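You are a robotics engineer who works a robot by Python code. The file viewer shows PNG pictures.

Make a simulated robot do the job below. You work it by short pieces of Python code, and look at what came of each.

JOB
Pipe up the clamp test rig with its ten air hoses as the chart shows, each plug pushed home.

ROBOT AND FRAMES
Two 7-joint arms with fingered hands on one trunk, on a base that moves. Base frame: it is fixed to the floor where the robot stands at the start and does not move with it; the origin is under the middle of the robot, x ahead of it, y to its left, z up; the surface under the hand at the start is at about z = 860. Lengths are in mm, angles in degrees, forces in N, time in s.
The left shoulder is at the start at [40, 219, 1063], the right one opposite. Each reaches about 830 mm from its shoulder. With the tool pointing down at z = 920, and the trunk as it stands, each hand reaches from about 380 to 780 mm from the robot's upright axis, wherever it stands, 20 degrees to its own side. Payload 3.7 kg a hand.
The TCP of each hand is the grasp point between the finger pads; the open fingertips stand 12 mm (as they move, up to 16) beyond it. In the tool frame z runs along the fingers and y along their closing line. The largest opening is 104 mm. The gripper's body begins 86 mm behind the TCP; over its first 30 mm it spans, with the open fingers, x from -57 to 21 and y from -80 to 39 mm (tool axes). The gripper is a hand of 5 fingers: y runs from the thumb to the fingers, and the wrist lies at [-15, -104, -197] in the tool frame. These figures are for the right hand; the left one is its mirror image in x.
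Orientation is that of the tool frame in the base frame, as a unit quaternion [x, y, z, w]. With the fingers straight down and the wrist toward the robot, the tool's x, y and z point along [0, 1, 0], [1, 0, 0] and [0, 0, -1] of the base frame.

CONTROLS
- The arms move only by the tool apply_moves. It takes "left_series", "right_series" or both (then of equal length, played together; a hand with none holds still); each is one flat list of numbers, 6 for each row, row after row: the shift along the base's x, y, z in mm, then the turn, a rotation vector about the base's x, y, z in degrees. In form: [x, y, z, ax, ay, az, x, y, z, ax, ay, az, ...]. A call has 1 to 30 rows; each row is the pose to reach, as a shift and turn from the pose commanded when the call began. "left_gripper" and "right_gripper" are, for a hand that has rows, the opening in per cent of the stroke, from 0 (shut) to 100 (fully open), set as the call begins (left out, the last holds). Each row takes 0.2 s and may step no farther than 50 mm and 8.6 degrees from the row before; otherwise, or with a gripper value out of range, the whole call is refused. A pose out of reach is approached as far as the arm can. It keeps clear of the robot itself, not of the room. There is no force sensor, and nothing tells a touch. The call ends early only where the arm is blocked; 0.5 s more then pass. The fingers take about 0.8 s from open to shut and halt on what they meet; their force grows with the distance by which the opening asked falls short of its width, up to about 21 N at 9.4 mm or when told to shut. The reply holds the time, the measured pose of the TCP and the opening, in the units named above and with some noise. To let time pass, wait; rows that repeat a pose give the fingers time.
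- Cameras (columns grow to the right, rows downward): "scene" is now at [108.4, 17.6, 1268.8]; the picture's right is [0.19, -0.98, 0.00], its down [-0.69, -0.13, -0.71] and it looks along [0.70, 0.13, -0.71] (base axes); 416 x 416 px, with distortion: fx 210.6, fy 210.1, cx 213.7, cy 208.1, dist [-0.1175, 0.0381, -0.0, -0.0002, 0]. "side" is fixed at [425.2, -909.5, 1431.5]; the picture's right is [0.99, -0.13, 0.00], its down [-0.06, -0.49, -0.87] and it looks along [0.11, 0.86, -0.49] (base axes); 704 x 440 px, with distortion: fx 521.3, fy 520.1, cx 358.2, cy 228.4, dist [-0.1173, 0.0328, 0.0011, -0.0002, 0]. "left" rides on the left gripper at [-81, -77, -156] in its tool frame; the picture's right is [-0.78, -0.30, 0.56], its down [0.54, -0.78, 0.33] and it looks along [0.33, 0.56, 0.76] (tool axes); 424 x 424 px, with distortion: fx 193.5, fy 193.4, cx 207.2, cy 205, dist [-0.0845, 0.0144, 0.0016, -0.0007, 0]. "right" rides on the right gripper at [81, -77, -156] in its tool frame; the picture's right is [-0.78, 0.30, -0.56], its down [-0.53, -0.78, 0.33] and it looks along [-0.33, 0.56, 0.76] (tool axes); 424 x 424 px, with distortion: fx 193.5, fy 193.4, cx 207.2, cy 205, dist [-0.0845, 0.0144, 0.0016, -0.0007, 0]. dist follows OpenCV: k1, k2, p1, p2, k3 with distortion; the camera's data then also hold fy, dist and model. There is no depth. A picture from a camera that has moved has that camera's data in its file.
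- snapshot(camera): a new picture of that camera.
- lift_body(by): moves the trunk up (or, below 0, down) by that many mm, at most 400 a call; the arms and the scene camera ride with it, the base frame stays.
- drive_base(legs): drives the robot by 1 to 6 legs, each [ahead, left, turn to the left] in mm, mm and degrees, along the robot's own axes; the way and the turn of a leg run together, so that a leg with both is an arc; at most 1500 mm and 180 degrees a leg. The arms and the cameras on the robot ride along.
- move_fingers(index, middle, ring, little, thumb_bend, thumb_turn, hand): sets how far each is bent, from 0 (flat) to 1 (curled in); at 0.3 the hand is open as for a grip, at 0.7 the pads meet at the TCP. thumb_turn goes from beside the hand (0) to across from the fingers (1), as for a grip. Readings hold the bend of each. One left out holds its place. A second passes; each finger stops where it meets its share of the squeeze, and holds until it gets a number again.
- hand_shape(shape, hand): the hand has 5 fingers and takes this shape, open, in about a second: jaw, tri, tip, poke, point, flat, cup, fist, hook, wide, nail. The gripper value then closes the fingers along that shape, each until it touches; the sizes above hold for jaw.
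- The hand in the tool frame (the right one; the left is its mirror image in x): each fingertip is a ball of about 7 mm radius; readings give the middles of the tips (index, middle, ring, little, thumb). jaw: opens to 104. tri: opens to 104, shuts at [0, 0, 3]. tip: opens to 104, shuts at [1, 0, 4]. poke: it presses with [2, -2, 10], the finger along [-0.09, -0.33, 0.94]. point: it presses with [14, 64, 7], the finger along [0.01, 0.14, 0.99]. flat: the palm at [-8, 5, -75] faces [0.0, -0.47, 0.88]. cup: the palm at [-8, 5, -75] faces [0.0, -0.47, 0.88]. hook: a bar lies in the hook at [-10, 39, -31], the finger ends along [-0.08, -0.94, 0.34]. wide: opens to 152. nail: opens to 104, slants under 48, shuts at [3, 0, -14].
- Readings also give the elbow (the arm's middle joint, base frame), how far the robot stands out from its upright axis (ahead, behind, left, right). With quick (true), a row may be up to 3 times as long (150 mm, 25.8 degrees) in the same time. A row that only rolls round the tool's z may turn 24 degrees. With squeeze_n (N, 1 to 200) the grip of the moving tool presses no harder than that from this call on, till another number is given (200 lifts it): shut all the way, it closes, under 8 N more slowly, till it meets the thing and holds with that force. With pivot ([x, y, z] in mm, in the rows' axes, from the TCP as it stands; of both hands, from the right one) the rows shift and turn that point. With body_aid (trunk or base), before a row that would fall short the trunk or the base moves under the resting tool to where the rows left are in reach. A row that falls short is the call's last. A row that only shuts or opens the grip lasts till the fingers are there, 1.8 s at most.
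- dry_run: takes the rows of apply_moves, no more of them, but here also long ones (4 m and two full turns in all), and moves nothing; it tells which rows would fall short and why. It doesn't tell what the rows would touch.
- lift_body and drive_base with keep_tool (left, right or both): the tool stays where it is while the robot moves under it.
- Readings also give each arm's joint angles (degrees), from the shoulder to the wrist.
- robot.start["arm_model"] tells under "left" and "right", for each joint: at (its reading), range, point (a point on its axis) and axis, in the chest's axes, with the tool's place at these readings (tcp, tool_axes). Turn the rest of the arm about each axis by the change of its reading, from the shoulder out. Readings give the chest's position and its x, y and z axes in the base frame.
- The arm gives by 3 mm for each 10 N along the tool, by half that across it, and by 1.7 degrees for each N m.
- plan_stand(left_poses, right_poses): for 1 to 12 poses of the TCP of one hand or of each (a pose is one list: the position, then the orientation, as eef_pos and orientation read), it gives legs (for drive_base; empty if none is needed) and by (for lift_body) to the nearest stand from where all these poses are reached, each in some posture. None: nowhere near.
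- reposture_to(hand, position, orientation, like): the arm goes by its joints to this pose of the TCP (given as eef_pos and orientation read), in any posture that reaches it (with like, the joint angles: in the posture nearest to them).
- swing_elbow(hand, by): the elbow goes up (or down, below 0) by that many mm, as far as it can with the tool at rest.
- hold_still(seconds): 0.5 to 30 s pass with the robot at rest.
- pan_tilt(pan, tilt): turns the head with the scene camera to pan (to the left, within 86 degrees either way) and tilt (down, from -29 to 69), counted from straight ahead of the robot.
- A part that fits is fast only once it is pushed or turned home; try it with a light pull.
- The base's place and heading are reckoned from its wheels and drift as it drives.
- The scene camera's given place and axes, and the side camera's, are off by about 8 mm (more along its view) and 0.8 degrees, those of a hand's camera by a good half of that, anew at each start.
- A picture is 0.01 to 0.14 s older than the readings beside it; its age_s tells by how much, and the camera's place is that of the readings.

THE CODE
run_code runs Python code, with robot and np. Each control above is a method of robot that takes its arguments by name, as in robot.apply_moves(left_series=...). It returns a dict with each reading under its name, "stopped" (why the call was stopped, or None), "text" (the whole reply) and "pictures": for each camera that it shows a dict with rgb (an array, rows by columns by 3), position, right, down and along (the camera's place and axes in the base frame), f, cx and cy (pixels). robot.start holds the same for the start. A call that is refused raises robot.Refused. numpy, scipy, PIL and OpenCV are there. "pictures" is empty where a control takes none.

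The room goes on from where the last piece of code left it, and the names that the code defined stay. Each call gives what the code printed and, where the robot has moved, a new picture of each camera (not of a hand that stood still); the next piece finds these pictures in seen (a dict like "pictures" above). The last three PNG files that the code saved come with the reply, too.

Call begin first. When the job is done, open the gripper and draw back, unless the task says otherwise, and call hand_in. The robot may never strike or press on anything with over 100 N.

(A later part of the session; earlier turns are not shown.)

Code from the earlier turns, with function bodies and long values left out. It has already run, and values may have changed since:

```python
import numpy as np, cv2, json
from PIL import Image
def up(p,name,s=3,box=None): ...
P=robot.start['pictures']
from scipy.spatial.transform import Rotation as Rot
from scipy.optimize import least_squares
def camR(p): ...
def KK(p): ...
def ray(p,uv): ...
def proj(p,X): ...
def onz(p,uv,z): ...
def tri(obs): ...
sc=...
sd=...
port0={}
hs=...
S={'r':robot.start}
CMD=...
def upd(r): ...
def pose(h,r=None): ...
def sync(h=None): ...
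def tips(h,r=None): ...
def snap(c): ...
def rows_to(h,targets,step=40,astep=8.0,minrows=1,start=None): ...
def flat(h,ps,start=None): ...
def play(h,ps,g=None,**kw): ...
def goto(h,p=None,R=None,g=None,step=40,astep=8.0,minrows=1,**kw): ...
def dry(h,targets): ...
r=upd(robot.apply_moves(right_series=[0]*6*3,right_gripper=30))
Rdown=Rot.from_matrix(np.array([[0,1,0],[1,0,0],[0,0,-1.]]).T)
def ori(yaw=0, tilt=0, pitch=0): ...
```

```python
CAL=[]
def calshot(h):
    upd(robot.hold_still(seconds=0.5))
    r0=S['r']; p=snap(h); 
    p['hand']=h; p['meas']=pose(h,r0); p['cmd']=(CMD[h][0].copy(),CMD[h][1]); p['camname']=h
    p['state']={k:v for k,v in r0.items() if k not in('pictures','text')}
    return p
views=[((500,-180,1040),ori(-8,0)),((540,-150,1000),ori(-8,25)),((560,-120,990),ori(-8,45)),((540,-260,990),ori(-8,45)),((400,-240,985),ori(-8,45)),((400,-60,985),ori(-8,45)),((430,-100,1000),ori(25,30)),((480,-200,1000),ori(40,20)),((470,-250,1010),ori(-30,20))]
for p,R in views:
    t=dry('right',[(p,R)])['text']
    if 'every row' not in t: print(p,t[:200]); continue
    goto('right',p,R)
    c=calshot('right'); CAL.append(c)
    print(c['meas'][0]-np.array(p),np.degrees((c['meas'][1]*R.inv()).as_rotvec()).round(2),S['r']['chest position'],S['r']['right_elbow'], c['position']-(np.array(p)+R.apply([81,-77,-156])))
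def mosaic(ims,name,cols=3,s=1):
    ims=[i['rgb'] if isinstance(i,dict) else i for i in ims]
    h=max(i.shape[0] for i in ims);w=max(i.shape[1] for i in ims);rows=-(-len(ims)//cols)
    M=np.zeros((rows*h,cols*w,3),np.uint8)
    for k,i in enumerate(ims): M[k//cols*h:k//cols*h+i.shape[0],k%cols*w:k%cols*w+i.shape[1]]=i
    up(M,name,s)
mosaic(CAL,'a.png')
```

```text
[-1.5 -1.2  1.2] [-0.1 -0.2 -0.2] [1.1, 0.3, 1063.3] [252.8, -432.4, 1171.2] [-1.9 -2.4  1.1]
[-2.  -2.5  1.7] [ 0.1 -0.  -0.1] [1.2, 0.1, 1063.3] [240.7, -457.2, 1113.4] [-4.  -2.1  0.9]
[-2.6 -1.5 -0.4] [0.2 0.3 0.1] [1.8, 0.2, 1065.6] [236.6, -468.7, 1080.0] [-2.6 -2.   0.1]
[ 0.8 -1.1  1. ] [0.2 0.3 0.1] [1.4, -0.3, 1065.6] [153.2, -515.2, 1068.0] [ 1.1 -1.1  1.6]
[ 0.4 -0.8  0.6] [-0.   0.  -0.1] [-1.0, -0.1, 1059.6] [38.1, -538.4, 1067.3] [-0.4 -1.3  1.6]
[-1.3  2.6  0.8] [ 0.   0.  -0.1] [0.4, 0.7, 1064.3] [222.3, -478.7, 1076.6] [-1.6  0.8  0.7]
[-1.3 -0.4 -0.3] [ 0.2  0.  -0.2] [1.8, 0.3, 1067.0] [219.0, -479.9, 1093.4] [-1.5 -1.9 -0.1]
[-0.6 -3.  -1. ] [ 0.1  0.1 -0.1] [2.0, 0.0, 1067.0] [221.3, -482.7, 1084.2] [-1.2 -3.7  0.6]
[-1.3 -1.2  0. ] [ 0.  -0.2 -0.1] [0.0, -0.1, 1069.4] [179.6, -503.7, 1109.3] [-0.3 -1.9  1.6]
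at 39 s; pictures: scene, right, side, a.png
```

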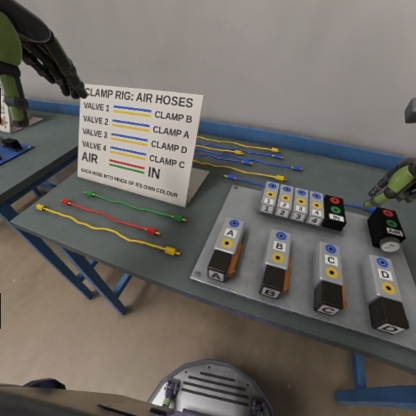

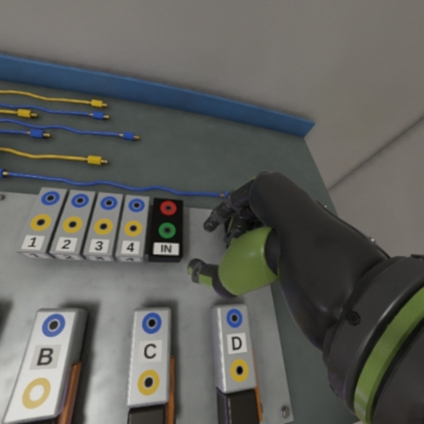

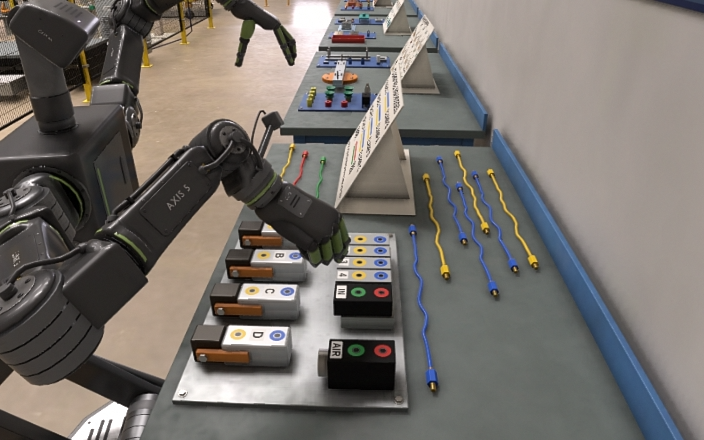

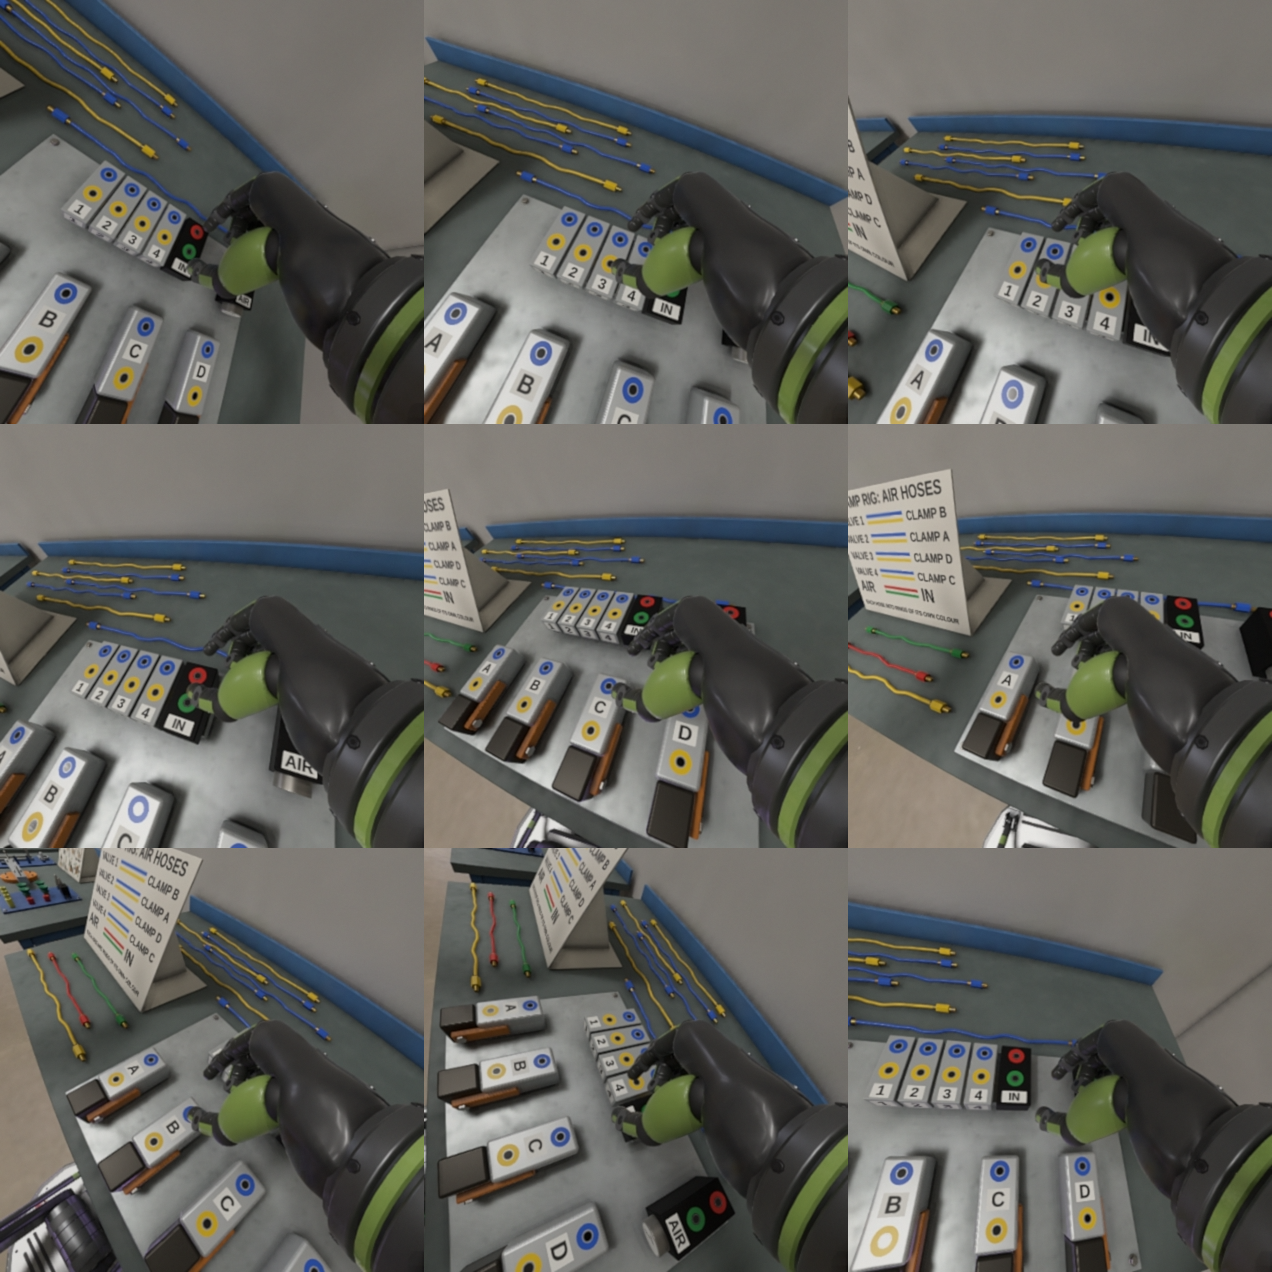

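```python
L=[]
for i in range(6):
    r=upd(robot.hold_still(seconds=0.5)); p=snap('right')
    pp,RR=pose('right')
    print(pp,np.degrees((RR*CMD['right'][1].inv()).as_rotvec()).round(2),p['position'],np.round(p['along'],4).tolist(),r['chest position'],r['robot x, y, heading'],r['right_joint angles'])
print(S['snap'].keys())
from scipy import ndimage as ndi
def colscore(im,c):
    im=im.astype(np.float32);R,G,B=im[...,0],im[...,1],im[...,2];s=(R+G+B)/3+25
    if c=='b': return (B-(R+G)/2)/s
    if c=='y': return (np.minimum(R,G)-B)/s
    if c=='r': return (R-(G+B)/2)/s
    if c=='g': return (G-(R+B)/2)/s
def rect(p,C,half=22,res=0.25,z=None):
    n=int(2*half/res)+1; g=(np.arange(n)-n//2)*res
    X=np.stack([C[0]-g[:,None]+0*g[None,:],C[1]-g[None,:]+0*g[:,None],np.full((n,n),C[2] if z is None else z)],-1)
    uv=proj(p,X.reshape(-1,3)).reshape(n,n,2).astype(np.float32)
    ok=(uv[...,0]>0)&(uv[...,1]>0)&(uv[...,0]<p['rgb'].shape[1]-1)&(uv[...,1]<p['rgb'].shape[0]-1)
    return cv2.remap(p['rgb'],uv[...,0],uv[...,1],cv2.INTER_CUBIC),X,ok
def ringdet(p,C,c,half=26,dbg=None):
    if ((C-p['position'])@p['along'])<30: return None
    u=proj(p,C)[0]
    cc=(C-p['position'])@camR(p)
    if np.hypot(cc[0],cc[1])/cc[2]>1.7: return None
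    im,X,ok=rect(p,C,half)
    if ok.mean()<0.6: return None
    im=im.astype(np.float32);R,G,B=im[...,0],im[...,1],im[...,2]
    s={'b':B-(R+G)/2,'y':(R+G)/2-B,'r':R-(G+B)/2,'g':G-(R+B)/2}[c]
    n=s.shape[0]; yy,xx=np.mgrid[:n,:n]; rr=np.hypot(yy-n//2,xx-n//2)*.25
    hi=np.percentile(s[rr<18],90)
    if hi<20: return None
    m=ndi.binary_fill_holes((s>hi*.5)&ok); lab,k=ndi.label(m)
    best=None
    for i in range(1,k+1):
        mm=lab==i; a=mm.sum()/16
        if a<250 or a>800: continue
        cy,cx=ndi.center_of_mass(mm); d=np.hypot(cy-n//2,cx-n//2)
        if best is None or d<best[0]: best=(d,mm,cy,cx,a)
    if best is None: return None
    d,mm,cy,cx,a=best
    con=cv2.findContours(mm.astype(np.uint8),cv2.RETR_EXTERNAL,cv2.CHAIN_APPROX_NONE)[0][0][:,0]
    rad=np.hypot(con[:,0]-cx,con[:,1]-cy)*.25
    W=np.array([C[0]-(cy-n//2)*.25,C[1]-(cx-n//2)*.25,C[2]])
    return dict(uv=proj(p,W)[0],W=W,r=rad.mean(),sd=rad.std())
for i,p in enumerate(CAL[:3]):
    for k,C in port0.items():
        d=ringdet(p,C,k[-1])
        if d: print(i,k,d['W']-C,round(d['r'],1),round(d['sd'],2))
```

```text
[ 468.7 -251.1 1010. ] [ 0.1 -0.1 -0.1] [ 414.4 -193.7 1185.9] [0.4576, -0.322, -0.8288] [0.0, -0.1, 1069.4] [0.5, -0.2, 0.1] [104.8, 66.7, -81.4, 123.5, 70.5, -85.6, 92.8]
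[ 468.7 -251.2 1010. ] [ 0.1 -0.1 -0.1] [ 414.4 -193.7 1185.9] [0.4576, -0.322, -0.8288] [0.0, -0.1, 1069.4] [0.5, -0.2, 0.1] [104.8, 66.7, -81.4, 123.5, 70.5, -85.6, 92.8]
[ 468.7 -251.2 1010. ] [ 0.1 -0.1 -0.1] [ 414.4 -193.7 1185.9] [0.4576, -0.322, -0.8288] [0.0, -0.1, 1069.4] [0.5, -0.2, 0.1] [104.8, 66.7, -81.4, 123.5, 70.5, -85.6, 92.8]
[ 468.7 -251.2 1010. ] [ 0.1 -0.1 -0.1] [ 414.4 -193.7 1185.9] [0.4576, -0.3221, -0.8287] [0.0, -0.1, 1069.4] [0.5, -0.2, 0.1] [104.8, 66.7, -81.4, 123.5, 70.5, -85.6, 92.8]
[ 468.7 -251.2 1010. ] [ 0.1 -0.1 -0.1] [ 414.4 -193.7 1185.9] [0.4576, -0.3221, -0.8287] [0.0, -0.1, 1069.4] [0.5, -0.2, 0.1] [104.8, 66.7, -81.4, 123.5, 70.5, -85.6, 92.8]
[ 468.7 -251.2 1010. ] [ 0.1 -0.1 -0.1] [ 414.4 -193.7 1185.9] [0.4576, -0.3221, -0.8287] [0.0, -0.1, 1069.4] [0.5, -0.2, 0.1] [104.8, 66.7, -81.4, 123.5, 70.5, -85.6, 92.8]
dict_keys(['stopped', 'text', 'taken', 'pictures'])
0 1b [  9.5 -10.    0. ] 12.1 0.13
0 1y [  9.9 -10.8   0. ] 12.2 0.11
0 2b [  9.9 -10.9   0. ] 12.3 0.14
0 2y [  8.9 -10.    0. ] 12.2 0.11
0 3b [  9.2 -11.    0. ] 12.2 0.11
0 3y [  8.8 -11.1   0. ] 12.3 0.12
0 4b [  8.7 -10.5   0. ] 12.2 0.12
0 4y [  9.  -10.9   0. ] 12.3 0.11
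0 INr [  8.9 -11.7   0. ] 13.3 0.14
0 INg [  9.3 -11.1   0. ] 13.0 0.18
0 Bb [ 10.1 -10.7   0. ] 11.8 0.11
0 By [ 9.9 -9.5  0. ] 11.7 0.08
0 Cb [  8.9 -11.1   0. ] 11.9 0.09
0 Cy [ 9.  -9.5  0. ] 11.9 0.13
0 Db [  8.2 -11.3   0. ] 12.2 0.12
0 Dy [  8.7 -10.1   0. ] 12.1 0.13
1 1b [ 7.2 -8.8  0. ] 12.0 0.1
1 1y [ 7.8 -9.6  0. ] 12.1 0.1
1 2b [ 7.5 -9.5  0. ] 12.0 0.13
1 2y [ 6.7 -8.7  0. ] 12.0 0.09
1 3b [ 6.8 -9.6  0. ] 12.0 0.1
1 3y [ 7.2 -5.8  0. ] 9.3 3.35
1 4b [ 7.6 -6.   0. ] 9.3 3.24
1 4y [ 12.1 -20.8   0. ] 11.1 3.82
1 Ab [ 8.8 -9.2  0. ] 11.7 0.1
1 Bb [ 8.5 -9.5  0. ] 11.7 0.09
1 Cb [ 6.8 -9.6  0. ] 11.7 0.09
2 1b [ 6.8 -8.7  0. ] 12.0 0.11
2 1y [ 7.4 -9.4  0. ] 12.1 0.12
2 2b [ 7.  -9.3  0. ] 12.0 0.1
2 2y [  2.4 -11.6   0. ] 10.6 4.22
2 3y [ 14.6 -12.8   0. ] 14.9 2.5
2 4y [ 5.6 -9.5  0. ] 11.7 0.39
2 Ab [ 8.4 -9.2  0. ] 11.7 0.13
2 Bb [ 8.1 -9.6  0. ] 11.7 0.08
at 42 s; pictures: scene, side
```

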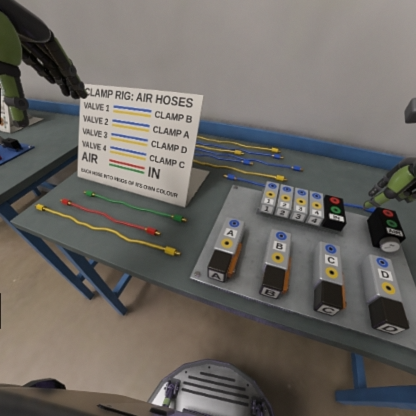

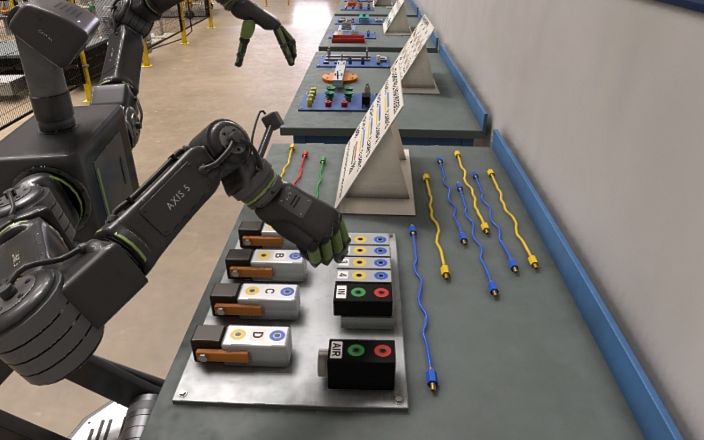

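```python
names=list(port0)
port1={k:v+np.array([8,-10,0]) for k,v in port0.items()}
def getobs(p,ports,sdmax=0.25):
    o={}
    for k,C in ports.items():
        d=ringdet(p,C,k[-1])
        if d and d['sd']<sdmax and np.linalg.norm(d['W']-C)<14: o[k]=d['uv']
    return o
for p in CAL: p['obs']=getobs(p,port1)
print([len(p['obs']) for p in CAL])
TC={'right':np.array([81,-77,-156.]),'left':np.array([-81,-77,-156.])}
def nomR(h):
    p=robot.start['pictures'][h]; return pose(h,robot.start)[1].inv().as_matrix()@camR(p)
RC={}
RC['right']=Rot.from_matrix(np.mean([p['meas'][1].inv().as_matrix()@camR(p) for p in CAL],0)).as_matrix()
print(RC['right'].round(4).tolist())
print(np.array([p['meas'][1].inv().apply(p['position']-p['meas'][0]) for p in CAL]))
def withpose(p,pos,Rm):
    q=dict(p); q['position']=pos; q['right'],q['down'],q['along']=Rm[:,0],Rm[:,1],Rm[:,2]; return q
def corr(p,x,src='cam',dv=None):
    if src=='cam': pos,Rm=p['position'],Rot.from_matrix(camR(p)).as_matrix()
    else:
        t,R=p[src]; pos=t+R.apply(TC[p['hand']]); Rm=R.as_matrix()@RC[p['hand']]
    pos=pos+Rm@x[:3]; Rm=Rm@Rot.from_rotvec(np.radians(x[3:6])).as_matrix()
    if dv is not None:
        pos=pos+dv[:3]; Rm=Rot.from_rotvec(np.radians(dv[3:])).as_matrix()@Rm
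    return withpose(p,pos,Rm)
def BA(src,free=True,sp=0.7,sa=0.15):
    n=len(CAL)
    def f(x):
        Pp=x[6:66].reshape(20,3); res=[]
        for i,p in enumerate(CAL):
            dv=x[66+6*i:72+6*i] if free else None
            q=corr(p,x[:6],src,dv); ks=list(p['obs'])
            res.append(((proj(q,Pp[[names.index(k) for k in ks]])-np.array([p['obs'][k] for k in ks]))/0.12).ravel())
        if free: res.append((x[66:].reshape(-1,6)/([sp]*3+[sa]*3)).ravel())
        res.append(x[:6]/[4,4,4,.5,.5,.5]); res.append((Pp-np.array([port1[k] for k in names])).ravel()/30)
        return np.concatenate(res)
    x0=np.r_[np.zeros(6),np.array([port1[k] for k in names]).ravel(),np.zeros(6*n if free else 0)]
    s=least_squares(f,x0,loss='soft_l1',f_scale=2)
    m=sum(len(p['obs']) for p in CAL)*2
    print(src,'cost',round(s.cost),'rms px',round(np.sqrt(np.mean(s.fun[:m]**2))*.12,3),'he',s.x[:6].round(2).tolist())
    if free: print(np.sqrt((s.x[66:].reshape(-1,6)**2).mean(0)).round(2).tolist())
    return s
for src in('cam','meas','cmd'):
    s=BA(src,False); s=BA(src)
    if src=='cam': s_cam=s
for k,X in zip(names,s_cam.x[6:66].reshape(20,3)): print(k,X)
```

```text
[16, 8, 5, 12, 7, 6, 5, 14, 16]
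[[-0.7755, -0.5358, -0.334], [0.2968, -0.7763, 0.5562], [-0.5573, 0.3322, 0.761]]
[[  79.3  -76.8 -156.3]
 [  80.8  -78.9 -155.2]
 [  81.3  -77.9 -156.1]
 [  81.7  -77.6 -155.8]
 [  81.2  -77.6 -157.2]
 [  79.5  -77.  -157.3]
 [  80.3  -77.6 -156.8]
 [  81.5  -77.9 -157.5]
 [  81.7  -75.3 -157.6]]
cam cost 336 rms px 0.296 he [0.71, -3.8, 0.71, -0.33, 0.3, -0.85]
cam cost 13 rms px 0.035 he [1.02, -2.64, 0.75, -0.12, 0.18, -0.53]
[0.38, 0.23, 0.42, 0.02, 0.05, 0.05]
meas cost 463 rms px 0.399 he [0.31, -0.92, -0.76, 0.08, 0.27, -0.49]
meas cost 12 rms px 0.034 he [0.44, -1.79, 0.29, 0.0, 0.19, -0.39]
[0.38, 0.2, 0.45, 0.06, 0.05, 0.04]
cmd cost 656 rms px 0.57 he [1.25, 0.25, 0.84, -0.08, -0.19, -0.26]
cmd cost 21 rms px 0.038 he [0.08, -0.73, 2.01, -0.22, 0.2, -0.15]
[0.46, 0.61, 0.49, 0.11, 0.09, 0.09]
1b [587.6 -69.5 918. ]
1y [550.2 -63.9 918.1]
2b [ 581.6 -108.9  917.9]
2y [ 544.2 -103.2  917.9]
3b [ 575.6 -148.2  917.8]
3y [ 538.2 -142.6  917.8]
4b [ 569.8 -187.6  917.6]
4y [ 532.3 -181.9  917.7]
INr [ 563.1 -235.1  916.5]
INg [ 525.3 -229.3  917.2]
AIRr [ 543.4 -372.3  914.7]
AIRg [ 505.2 -366.2  914.9]
Ab [441.9  18.  906.2]
Ay [383.   26.9 906.2]
Bb [425.3 -90.2 906.1]
By [366.2 -81.2 906.2]
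Cb [ 408.6 -198.4  905.9]
Cy [ 349.5 -189.4  905.9]
Db [ 391.9 -307.3  904.7]
Dy [ 332.8 -297.7  905.6]
at 42 s; pictures: none, as the robot has not moved
```

```python
Pp=s_cam.x[6:66].reshape(20,3); PD=dict(zip(names,Pp))
v=(PD['Ab']-PD['Cb'])+(PD['Ay']-PD['Cy']); yaw=np.degrees(np.arctan2(-v[0],v[1])); print(yaw)
Rr=Rot.from_euler('z',yaw,degrees=True)
sc_=220/np.linalg.norm(PD['Ab']-PD['Cb']); print(sc_)
np.set_printoptions(precision=2)
for k in names: print(k,Rr.inv().apply(PD[k]-PD['1b'])*sc_, sum(k in p['obs'] for p in CAL))
```

```text
-8.768583204297846
1.0046786443001678
1b [0. 0. 0.] 6
1y [-38.02  -0.13   0.1 ] 7
2b [  0.06 -40.02  -0.02] 7
2y [-37.93 -40.05  -0.1 ] 5
3b [  0.16 -80.    -0.15] 4
3y [-37.86 -80.09  -0.11] 5
4b [   0.36 -119.94   -0.39] 5
4y [ -37.77 -120.04   -0.27] 4
INr [   1.03 -168.17   -1.43] 2
INg [ -37.42 -168.22   -0.72] 3
AIRr [   2.46 -307.41   -3.32] 1
AIRg [ -36.42 -307.25   -3.1 ] 1
Ab [-158.06   64.57  -11.85] 6
Ay [-218.01   64.44  -11.79] 3
Bb [-158.    -45.36  -11.92] 7
By [-218.05  -45.49  -11.79] 6
Cb [-158.01 -155.43  -12.15] 6
Cy [-218.06 -155.51  -12.09] 5
Db [-157.96 -266.11  -13.34] 3
Dy [-218.04 -265.63  -12.39] 3
at 42 s; pictures: none, as the robot has not moved
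```

```python
views=[((560,-380,1010),ori(-8,30)),((570,-430,985),ori(-8,45)),((620,-440,960),ori(-8,15)),((615,-420,950),ori(-8,-15)),((470,-400,1000),ori(-8,10)),((400,-380,990),ori(-8,40))]
new=[]
for p,R in views:
    t=dry('right',[(p,R)])['text']
    if 'every row' not in t: print(p,t[:200]); continue
    goto('right',p,R)
    c=calshot('right'); CAL.append(c); new.append(c)
    c['obs']=getobs(corr(c,s_cam.x[:6]),PD); print(len(c['obs']))
mosaic(new,'a.png')
ims=[]
for c in new[1:4]:
    u=proj(c,[608,-405,868])[0].astype(int); ims.append(c['rgb'][u[1]-40:u[1]+40,u[0]-40:u[0]+40])
mosaic(ims,'b.png',3,6)
```

```text
9
6
2
2
9
6
at 54 s; pictures: scene, right, side, a.png, b.png
```

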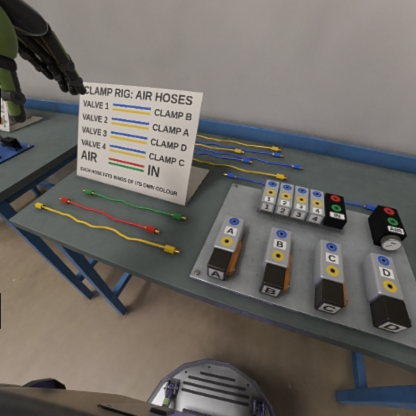

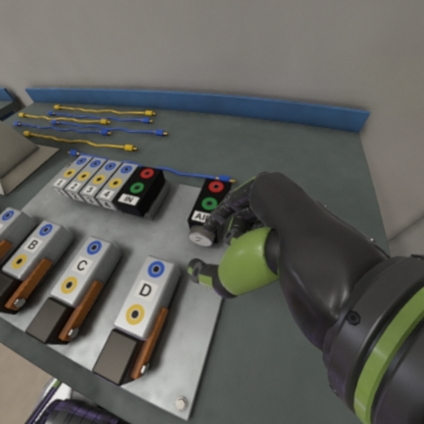

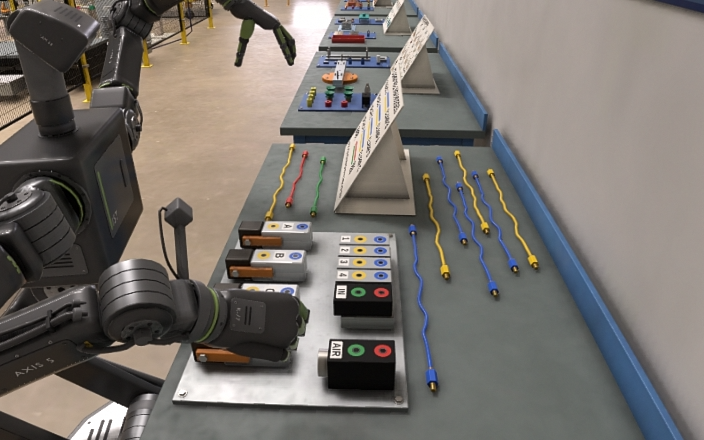

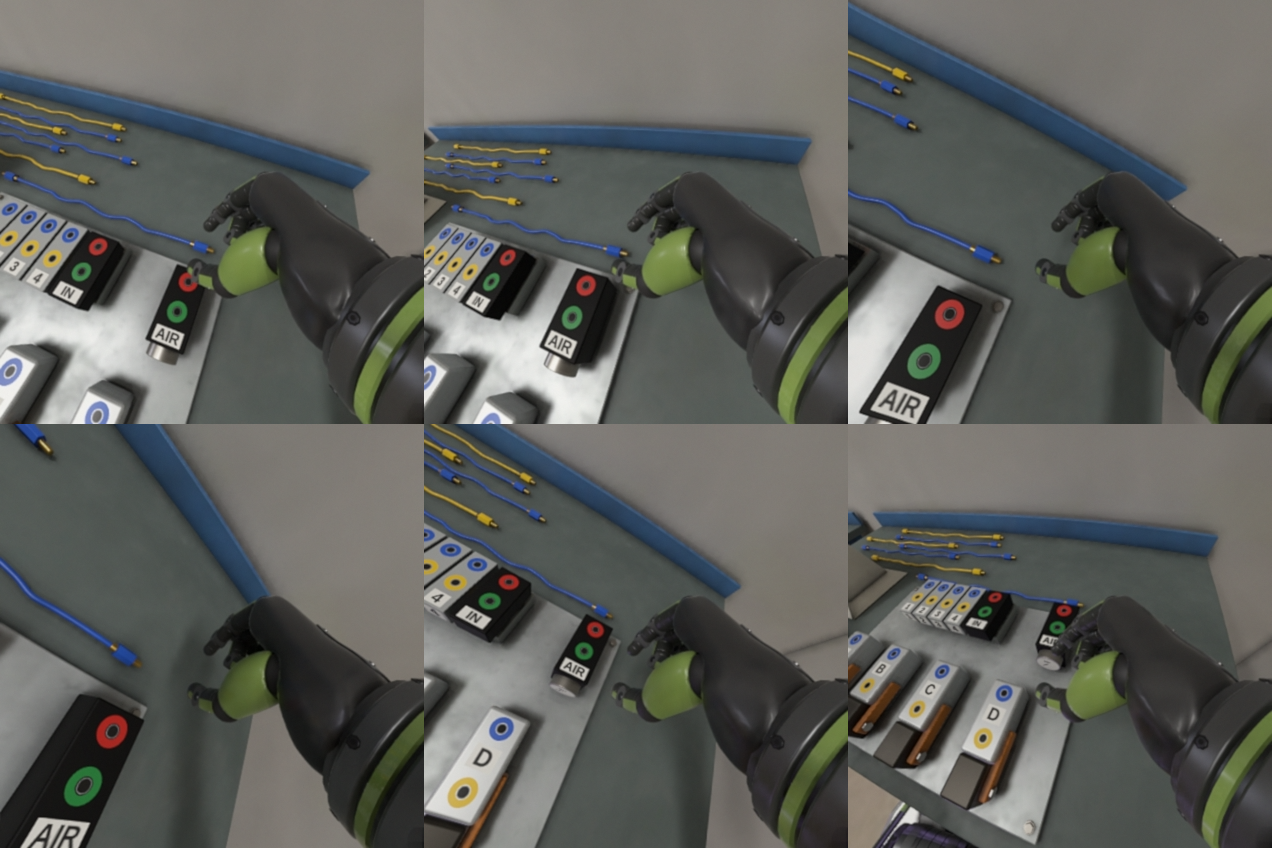

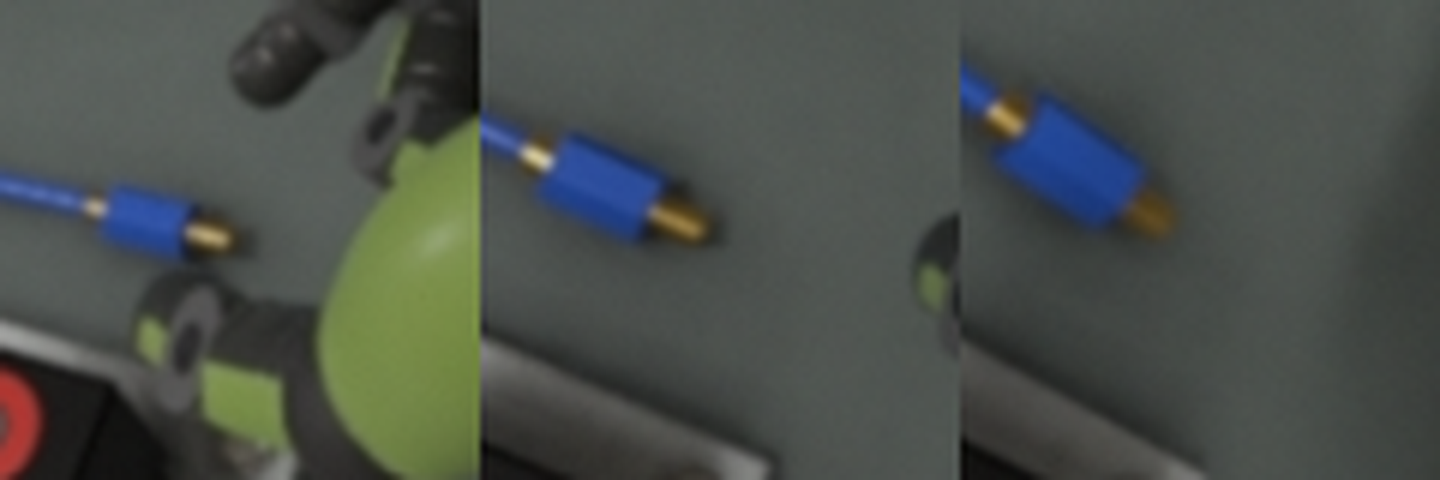

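```python
def rigmodel(q):
    # q: INy,INz,AIRy,AIRz,AIRx, clampx, clampy, clampz
    M={}
    for i in range(4):
        M[f'{i+1}b']=(0,-40*i,0);M[f'{i+1}y']=(-38,-40*i,0)
        M['ABCD'[i]+'b']=(q[5],q[6]-110*i,q[7]);M['ABCD'[i]+'y']=(q[5]-60,q[6]-110*i,q[7])
    M['INr']=(0,q[0],q[1]);M['INg']=(-38,q[0],q[1]);M['AIRr']=(q[4],q[2],q[3]);M['AIRg']=(q[4]-38,q[2],q[3])
    return np.array([M[k] for k in names],float)
def BA2(src,sp=0.6,sa=0.1):
    n=len(CAL)
    def f(x):
        Pp=Rot.from_euler('z',x[9],degrees=True).apply(rigmodel(x[10:18]))+x[6:9]; res=[]
        for i,p in enumerate(CAL):
            q=corr(p,x[:6],src,x[18+6*i:24+6*i]); ks=list(p['obs'])
            res.append(((proj(q,Pp[[names.index(k) for k in ks]])-np.array([p['obs'][k] for k in ks]))/0.08).ravel())
        res.append((x[18:].reshape(-1,6)/([sp]*3+[sa]*3)).ravel())
        res.append(x[:6]/[4,4,4,.5,.5,.5])
        return np.concatenate(res)
    x0=np.r_[np.zeros(6),PD['1b'],-8.77,-168,0,-306,0,0,-158,64.5,-12,np.zeros(6*n)]
    s=least_squares(f,x0,loss='soft_l1',f_scale=2)
    m=sum(len(p['obs']) for p in CAL)*2
    print(src,'cost',round(s.cost),'rms px',round(np.sqrt(np.mean(s.fun[:m]**2))*.08,3),'he',s.x[:6],'rig',s.x[6:10],s.x[10:18])
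    print(np.sqrt((s.x[18:].reshape(-1,6)**2).mean(0)))
    return s
for src in('cmd','meas','cam'): s2=BA2(src)
print(s2.x[18:].reshape(-1,6))
```

```text
cmd cost 89 rms px 0.049 he [-0.07 -0.96  0.15 -0.17  0.33 -0.19] rig [588.51 -67.76 915.4   -8.98] [-167.98    0.12 -305.15    0.42   -0.19 -158.05   64.72  -11.88]
[0.68 0.9  0.84 0.07 0.06 0.11]
meas cost 55 rms px 0.046 he [ 0.33 -2.2   0.65 -0.16  0.23 -0.45] rig [588.42 -68.19 915.7   -8.81] [-168.01    0.15 -305.04    0.66   -0.32 -158.08   64.74  -11.76]
[0.42 0.39 0.51 0.06 0.04 0.05]
cam cost 57 rms px 0.046 he [ 1.1  -2.8   0.03 -0.14  0.2  -0.53] rig [588.24 -69.2  917.2   -8.74] [-167.99    0.11 -305.1     0.69   -0.27 -158.09   64.71  -11.78]
[0.5  0.39 0.53 0.04 0.05 0.05]
[[-0.43  0.48 -0.33 -0.04  0.01 -0.05]
 [ 0.71 -0.53  0.4   0.04 -0.05 -0.01]
 [ 0.8   0.03  0.65  0.02 -0.05 -0.05]
 [ 0.15 -0.2  -0.43 -0.04  0.01  0.01]
 [-0.19 -0.25  0.09 -0.02  0.05 -0.06]
 [ 0.02  0.37  0.5  -0.02  0.03  0.04]
 [-0.6   0.38 -0.26  0.01  0.06  0.13]
 [ 0.83 -0.15 -1.    0.1   0.02  0.06]
 [-0.58 -0.03 -0.73 -0.03  0.02  0.02]
 [ 0.35  0.56 -0.29  0.02 -0.02 -0.01]
 [-0.86 -0.37  0.58 -0.01  0.1   0.05]
 [-0.11 -0.02 -0.51 -0.01 -0.   -0.02]
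 [-0.17  0.47  0.64  0.01  0.02 -0.03]
 [ 0.02 -0.82 -0.04 -0.   -0.09 -0.02]
 [ 0.14  0.03  0.64 -0.04 -0.03 -0.  ]]
at 54 s; pictures: none, as the robot has not moved
```

```python
RIGM=dict(zip(names,rigmodel([-168,0,-305,0,0,-158,64.7,-12])))
TCm={'right':np.mean([p['meas'][1].inv().apply(p['position']-p['meas'][0]) for p in CAL],0)}
RC['right']=Rot.from_matrix(np.mean([p['meas'][1].inv().as_matrix()@camR(p) for p in CAL],0)).as_matrix()
TCm['left']=TCm['right']*[-1,1,1]; Mx=np.diag([-1,1,1.]); RC['left']=Mx@RC['right']@Mx
print(TCm, RC['left'].round(3).tolist())
def toolpose(p):
    # mean of the two noisy readings of the tool pose (TCP reading, camera data)
    h=p['hand']; t,R=p['meas']; R2=Rot.from_matrix(camR(p)@RC[h].T)
    Rm=Rot.concatenate([R,R2]).mean(); t2=p['position']-Rm.apply(TCm[h])
    return (t+t2)/2,Rm
TC=dict(TCm)
for p in CAL: p['avg']=toolpose(p)
s2=BA2('avg',0.4,0.06)
HE={'right':s2.x[:6].copy()}
RIG={'t':s2.x[6:9].copy(),'yaw':s2.x[9]}
def ports(): 
    R=Rot.from_euler('z',RIG['yaw'],degrees=True); return {k:R.apply(v)+RIG['t'] for k,v in RIGM.items()}
def pnp(q,obs,sp=8,sa=0.8,sig=0.15,PT=None):
    PT=PT or ports(); ks=list(obs); X=np.array([PT[k] for k in ks]); U=np.array([obs[k] for k in ks])
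    f=lambda x:np.r_[((proj(corr(q,x),X)-U)/sig).ravel(),x/([sp]*3+[sa]*3)]
    s=least_squares(f,np.zeros(6),loss='soft_l1',f_scale=2)
    return s.x,np.sqrt(np.mean(s.fun[:-6]**2))*sig
for c,dd,sc_ in(('side',sd,2),('scene',sc,3)):
    p=P[c]; x,e=pnp(p,{k:(np.array(v)+.5)/sc_-.5 for k,v in dd.items()},sig=.4); print(c,x,e)
    o=getobs(corr(p,x),ports(),0.6); x,e=pnp(p,o); print(len(o),x,e); HE[c]=x
sideC=corr(P['side'],HE['side']); scnC=corr(P['scene'],HE['scene'])
f2=lambda uv,s:(np.array(uv)+.5)/s-.5
for n,uv in [('tabFL',(541,288)),('tabF',(285,878)),('backL',(985,294)),('back',(1283,878)),('chartFR',(667,426)),('chartBR',(831,430)),('chartBL',(818,299))]: print(n,onz(sideC,f2(uv,2),860))
for n,uv in [('tabFL',(29,660)),('tabF',(1246,1090)),('chartFR',(555,616)),('chartFL',(230,523)),('chartBR',(629,510))]: print(n,onz(scnC,f2(uv,3),860))
print('chart top R',tri([(sideC,f2((806,212),2)),(scnC,f2((611,277),3))]))
print('tabFL',tri([(sideC,f2((541,288),2)),(scnC,f2((29,660),3))]))
for k,(a,b) in hs.items(): print(k,onz(sideC,f2(a,2),868),onz(sideC,f2(b,2),868))
def hc(p): 
    p['avg']=toolpose(p); return corr(p,HE[p['hand']],'avg')
c=hc(CAL[-6]); print('back right corner',onz(c,(353,188),860))
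# plug
v=[]
for c in new[1:4]:
    u=proj(c,[608,-405,868])[0].astype(int); v.append((hc(c),u-40))
def pt(l): return tri([(c,o+f2((x-480*i,y),6)) for i,((c,o),(x,y)) in enumerate(zip(v,l))])
tip_=pt([(228,238),(702,232),(1160,222)]); fr=pt([(188,231),(655,210),(1124,199)]); bk=pt([(108,211),(555,165),(1020,128)]); fe=pt([(84,206),(524,152),(995,106)])
for a in(tip_,fr,bk,fe): print(a)
print(np.linalg.norm(tip_[0]-fr[0]),np.linalg.norm(bk[0]-fr[0]),np.linalg.norm(bk[0]-fe[0]))
```

```text
{'right': array([  80.7 ,  -77.35, -156.72]), 'left': array([ -80.7 ,  -77.35, -156.72])} [[-0.776, 0.535, 0.334], [-0.296, -0.776, 0.556], [0.557, 0.333, 0.761]]
avg cost 60 rms px 0.047 he [ 0.48 -2.56  0.5  -0.15  0.2  -0.52] rig [588.21 -68.66 916.63  -8.76] [-168.      0.11 -305.07    0.69   -0.3  -158.08   64.73  -11.8 ]
[0.33 0.27 0.36 0.03 0.03 0.03]
side [ 6.3  -3.65 -2.44 -0.43  0.3  -0.5 ] 0.16747518815206638
19 [ 6.54 -5.62 -3.89 -0.56  0.29 -0.42] 0.03283949603914397
scene [ 6.51 -3.55  3.42  0.    0.6  -0.47] 0.16502206062101932
16 [ 6.71 -3.81  3.74  0.    0.6  -0.49] 0.036056291117909325
tabFL [364.3 618.1 860. ]
tabF [ 209.47 -443.94  860.  ]
backL [1041.55  522.82  860.  ]
back [ 871.86 -530.72  860.  ]
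chartFR [517.46 151.29 860.  ]
chartBR [705.14 120.12 860.  ]
chartBL [778.31 525.54 860.  ]
tabFL [361.34 628.81 860.  ]
tabF [ 221.54 -319.23  860.  ]
chartFR [514.3  163.38 860.  ]
chartFL [587.96 573.86 860.  ]
chartBR [696.35 130.19 860.  ]
chart top R (array([ 666.86,  139.63, 1114.71]), array([0.21, 0.21]))
tabFL (array([364.  , 636.41, 853.98]), array([0.98, 0.98]))
Y0 [427.97 551.71 868.  ] [368.57 129.99 868.  ]
R [467.96 514.92 868.  ] [414.35 188.33 868.  ]
G [515.13 459.87 868.  ] [470.49 137.07 868.  ]
B0 [680.89  50.75 868.  ] [ 611.33 -404.71  868.  ]
Y1 [778.47 317.3  868.  ] [ 705.67 -138.27  868.  ]
B1 [845.9  428.72 868.  ] [777.12 -23.52 868.  ]
B2 [851.35 253.67 868.  ] [ 778.58 -205.44  868.  ]
Y2 [910.17 468.84 868.  ] [838.61  13.   868.  ]
B3 [915.47 320.03 868.  ] [ 846.95 -134.19  868.  ]
Y3 [961.5  329.05 868.  ] [ 891.43 -125.9   868.  ]
back right corner [ 844.11 -729.1   860.  ]
(array([ 613.06, -399.86,  859.05]), array([0.83, 0.61, 0.57]))
(array([ 613.47, -388.9 ,  862.03]), array([0.14, 0.33, 0.45]))
(array([ 617.37, -364.65,  861.04]), array([0.32, 0.24, 0.39]))
(array([ 617.89, -357.83,  862.84]), array([0.16, 0.09, 0.25]))
11.360453743809202 24.587226896959393 7.07181338890013
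at 54 s; pictures: none, as the robot has not moved
```

```python
goto('right',(420,-300,1100),ori(-8,45))
r=upd(robot.pan_tilt(pan=-10,tilt=0)); p=snap('scene'); print(p['position'],p['along'])
tp=p['position']+p['along']*260; 
print(tp,dry('right',[(tp,ori(-10,45))])['text'][:300])
goto('right',tp,ori(-10,45),g=15,minrows=5)
p=corr(snap('scene'),HE['scene']); t,R=pose('right')
def draw(p,pts,s=3,box=None,name=None,col=(255,0,0),lines=()):
    im=p['rgb']; box=box or (0,0,im.shape[1],im.shape[0]); box=[int(b) for b in box]
    pad=300; imp=np.pad(im,((pad,pad),(pad,pad),(0,0)))
    im=imp[box[1]+pad:box[3]+pad,box[0]+pad:box[2]+pad]
    im=np.array(Image.fromarray(im).resize((int(im.shape[1]*s),int(im.shape[0]*s)),Image.LANCZOS))
    tf=lambda X:((proj(p,X)-box[:2]+.5)*s-.5)
    if len(pts):
        for u in tf(pts): cv2.circle(im,tuple(int(a*16) for a in u),2*16,col,-1,cv2.LINE_AA,4)
    for l in lines: cv2.polylines(im,[(tf(l)*16).astype(np.int32)],False,col,1,cv2.LINE_AA,4)
    if name: Image.fromarray(im).save(name)
    return im
Ry=Rot.from_euler('z',-10,degrees=True)
ls=[t+Ry.apply([[30,20,z],[30,-160,z]]) for z in range(-20,61,20)]+[t+Ry.apply([[30,y,-20],[30,y,60]]) for y in range(-160,21,20)]
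draw(p,t+R.apply(tips('right')),5,(170,80,400,270),'a.png',lines=ls)
```

```text
[ 118.9  -17.9 1351.9] [ 0.98 -0.17 -0.  ]
[ 375.    -62.78 1351.61] every row is in reach
right fingertips at the last pose, as now bent (base frame): [[396.0, -64.0, 1349.0], [363.0, -102.0, 1379.0], [357.0, -118.0, 1373.0], [354.0, -131.0, 1369.0], [351.0, -57.0, 1350.0]]
at 60 s; pictures: scene, right, side, a.png
```

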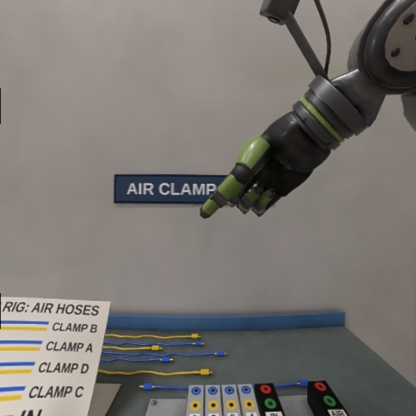

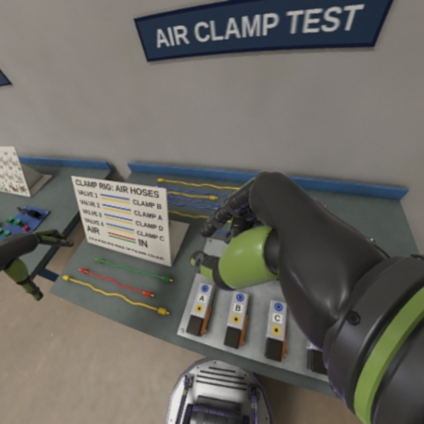

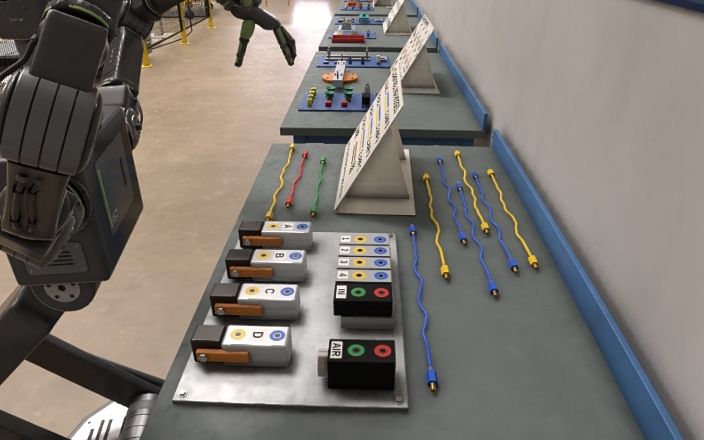

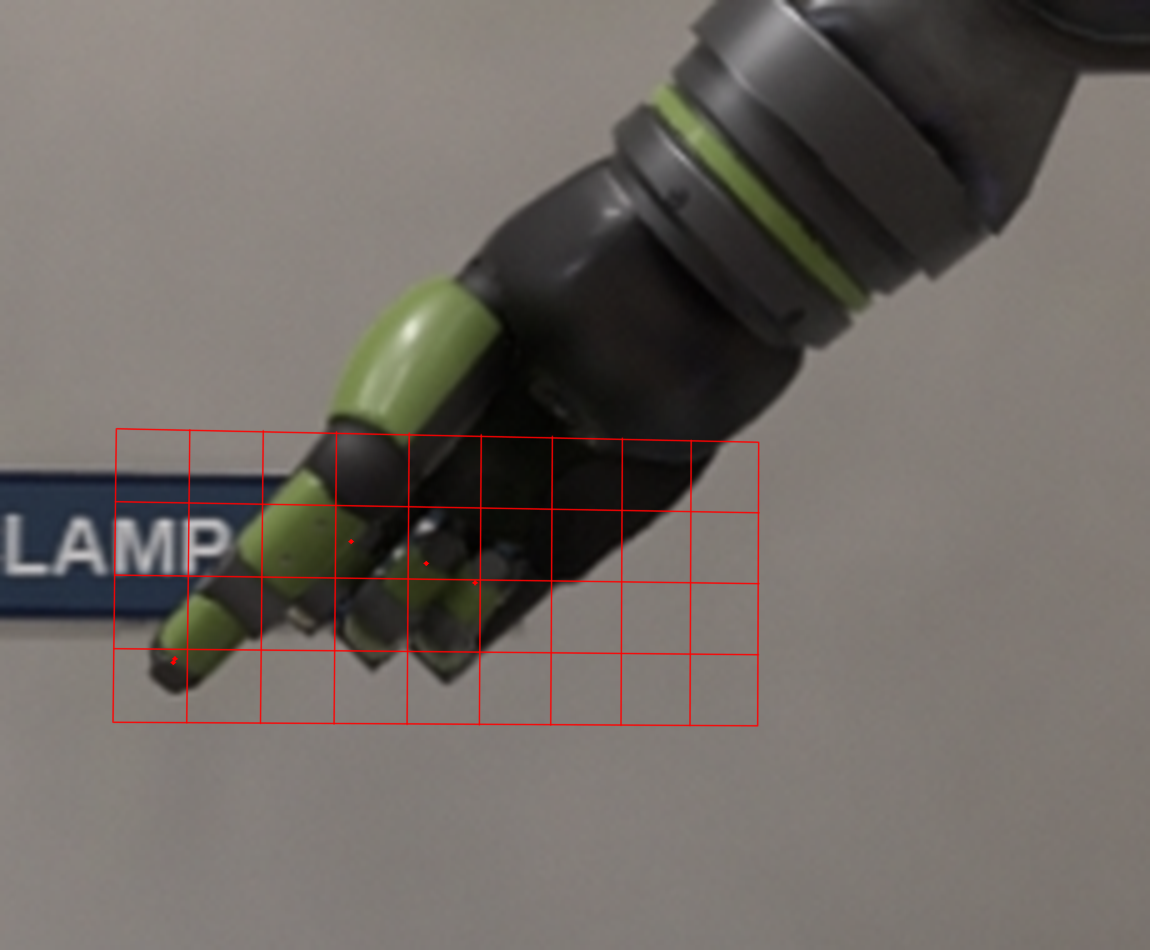

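```python
upd(robot.pan_tilt(pan=-15,tilt=50))
def RR(): return Rot.from_euler('z',RIG['yaw'],degrees=True)
def W(u,v=None,z=0): 
    a=np.array(u,float) if v is None else np.array([u,v,z],float)
    return RR().apply(a)+RIG['t']
def Wi(X): return RR().inv().apply(np.array(X,float)-RIG['t'])
def topview(p,z,ur=(-330,420),vr=(-680,620),res=1.0,grid=50,name=None):
    us=np.arange(ur[1],ur[0],-res);vs=np.arange(vr[1],vr[0],-res)
    U,V=np.meshgrid(us,vs,indexing='ij');X=W(np.c_[U.ravel(),V.ravel(),np.full(U.size,z)])
    uv=proj(p,X); c=(X-p['position'])@camR(p); bad=(c[:,2]<10)|(np.hypot(c[:,0],c[:,1])>2.0*c[:,2]); uv[bad]=-10
    uv=uv.reshape(*U.shape,2).astype(np.float32)
    im=cv2.remap(p['rgb'],uv[...,0],uv[...,1],cv2.INTER_CUBIC); ov=im.copy()
    for u in range(int(np.ceil(ur[0]/grid))*grid,int(ur[1]),grid):
        y=int(round((ur[1]-u)/res)); cv2.line(ov,(0,y),(im.shape[1],y),(255,255,255),1); cv2.putText(im,str(u),(2,y-2),0,.45,(255,128,255),1)
    for v in range(int(np.ceil(vr[0]/grid))*grid,int(vr[1]),grid):
        x=int(round((vr[1]-v)/res)); cv2.line(ov,(x,0),(x,im.shape[0]),(255,255,255),1); cv2.putText(im,str(v),(x+2,12),0,.45,(255,128,255),1)
    im=cv2.addWeighted(im,.8,ov,.2,0)
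    if name: Image.fromarray(im).save(name)
    return im
topview(sideC,-55,name='a.png')
topview(hc(CAL[7]),0,(-300,100),(-400,150),.45,20,name='b.png');
```

```text
at 61 s; pictures: scene, side, a.png, b.png
```

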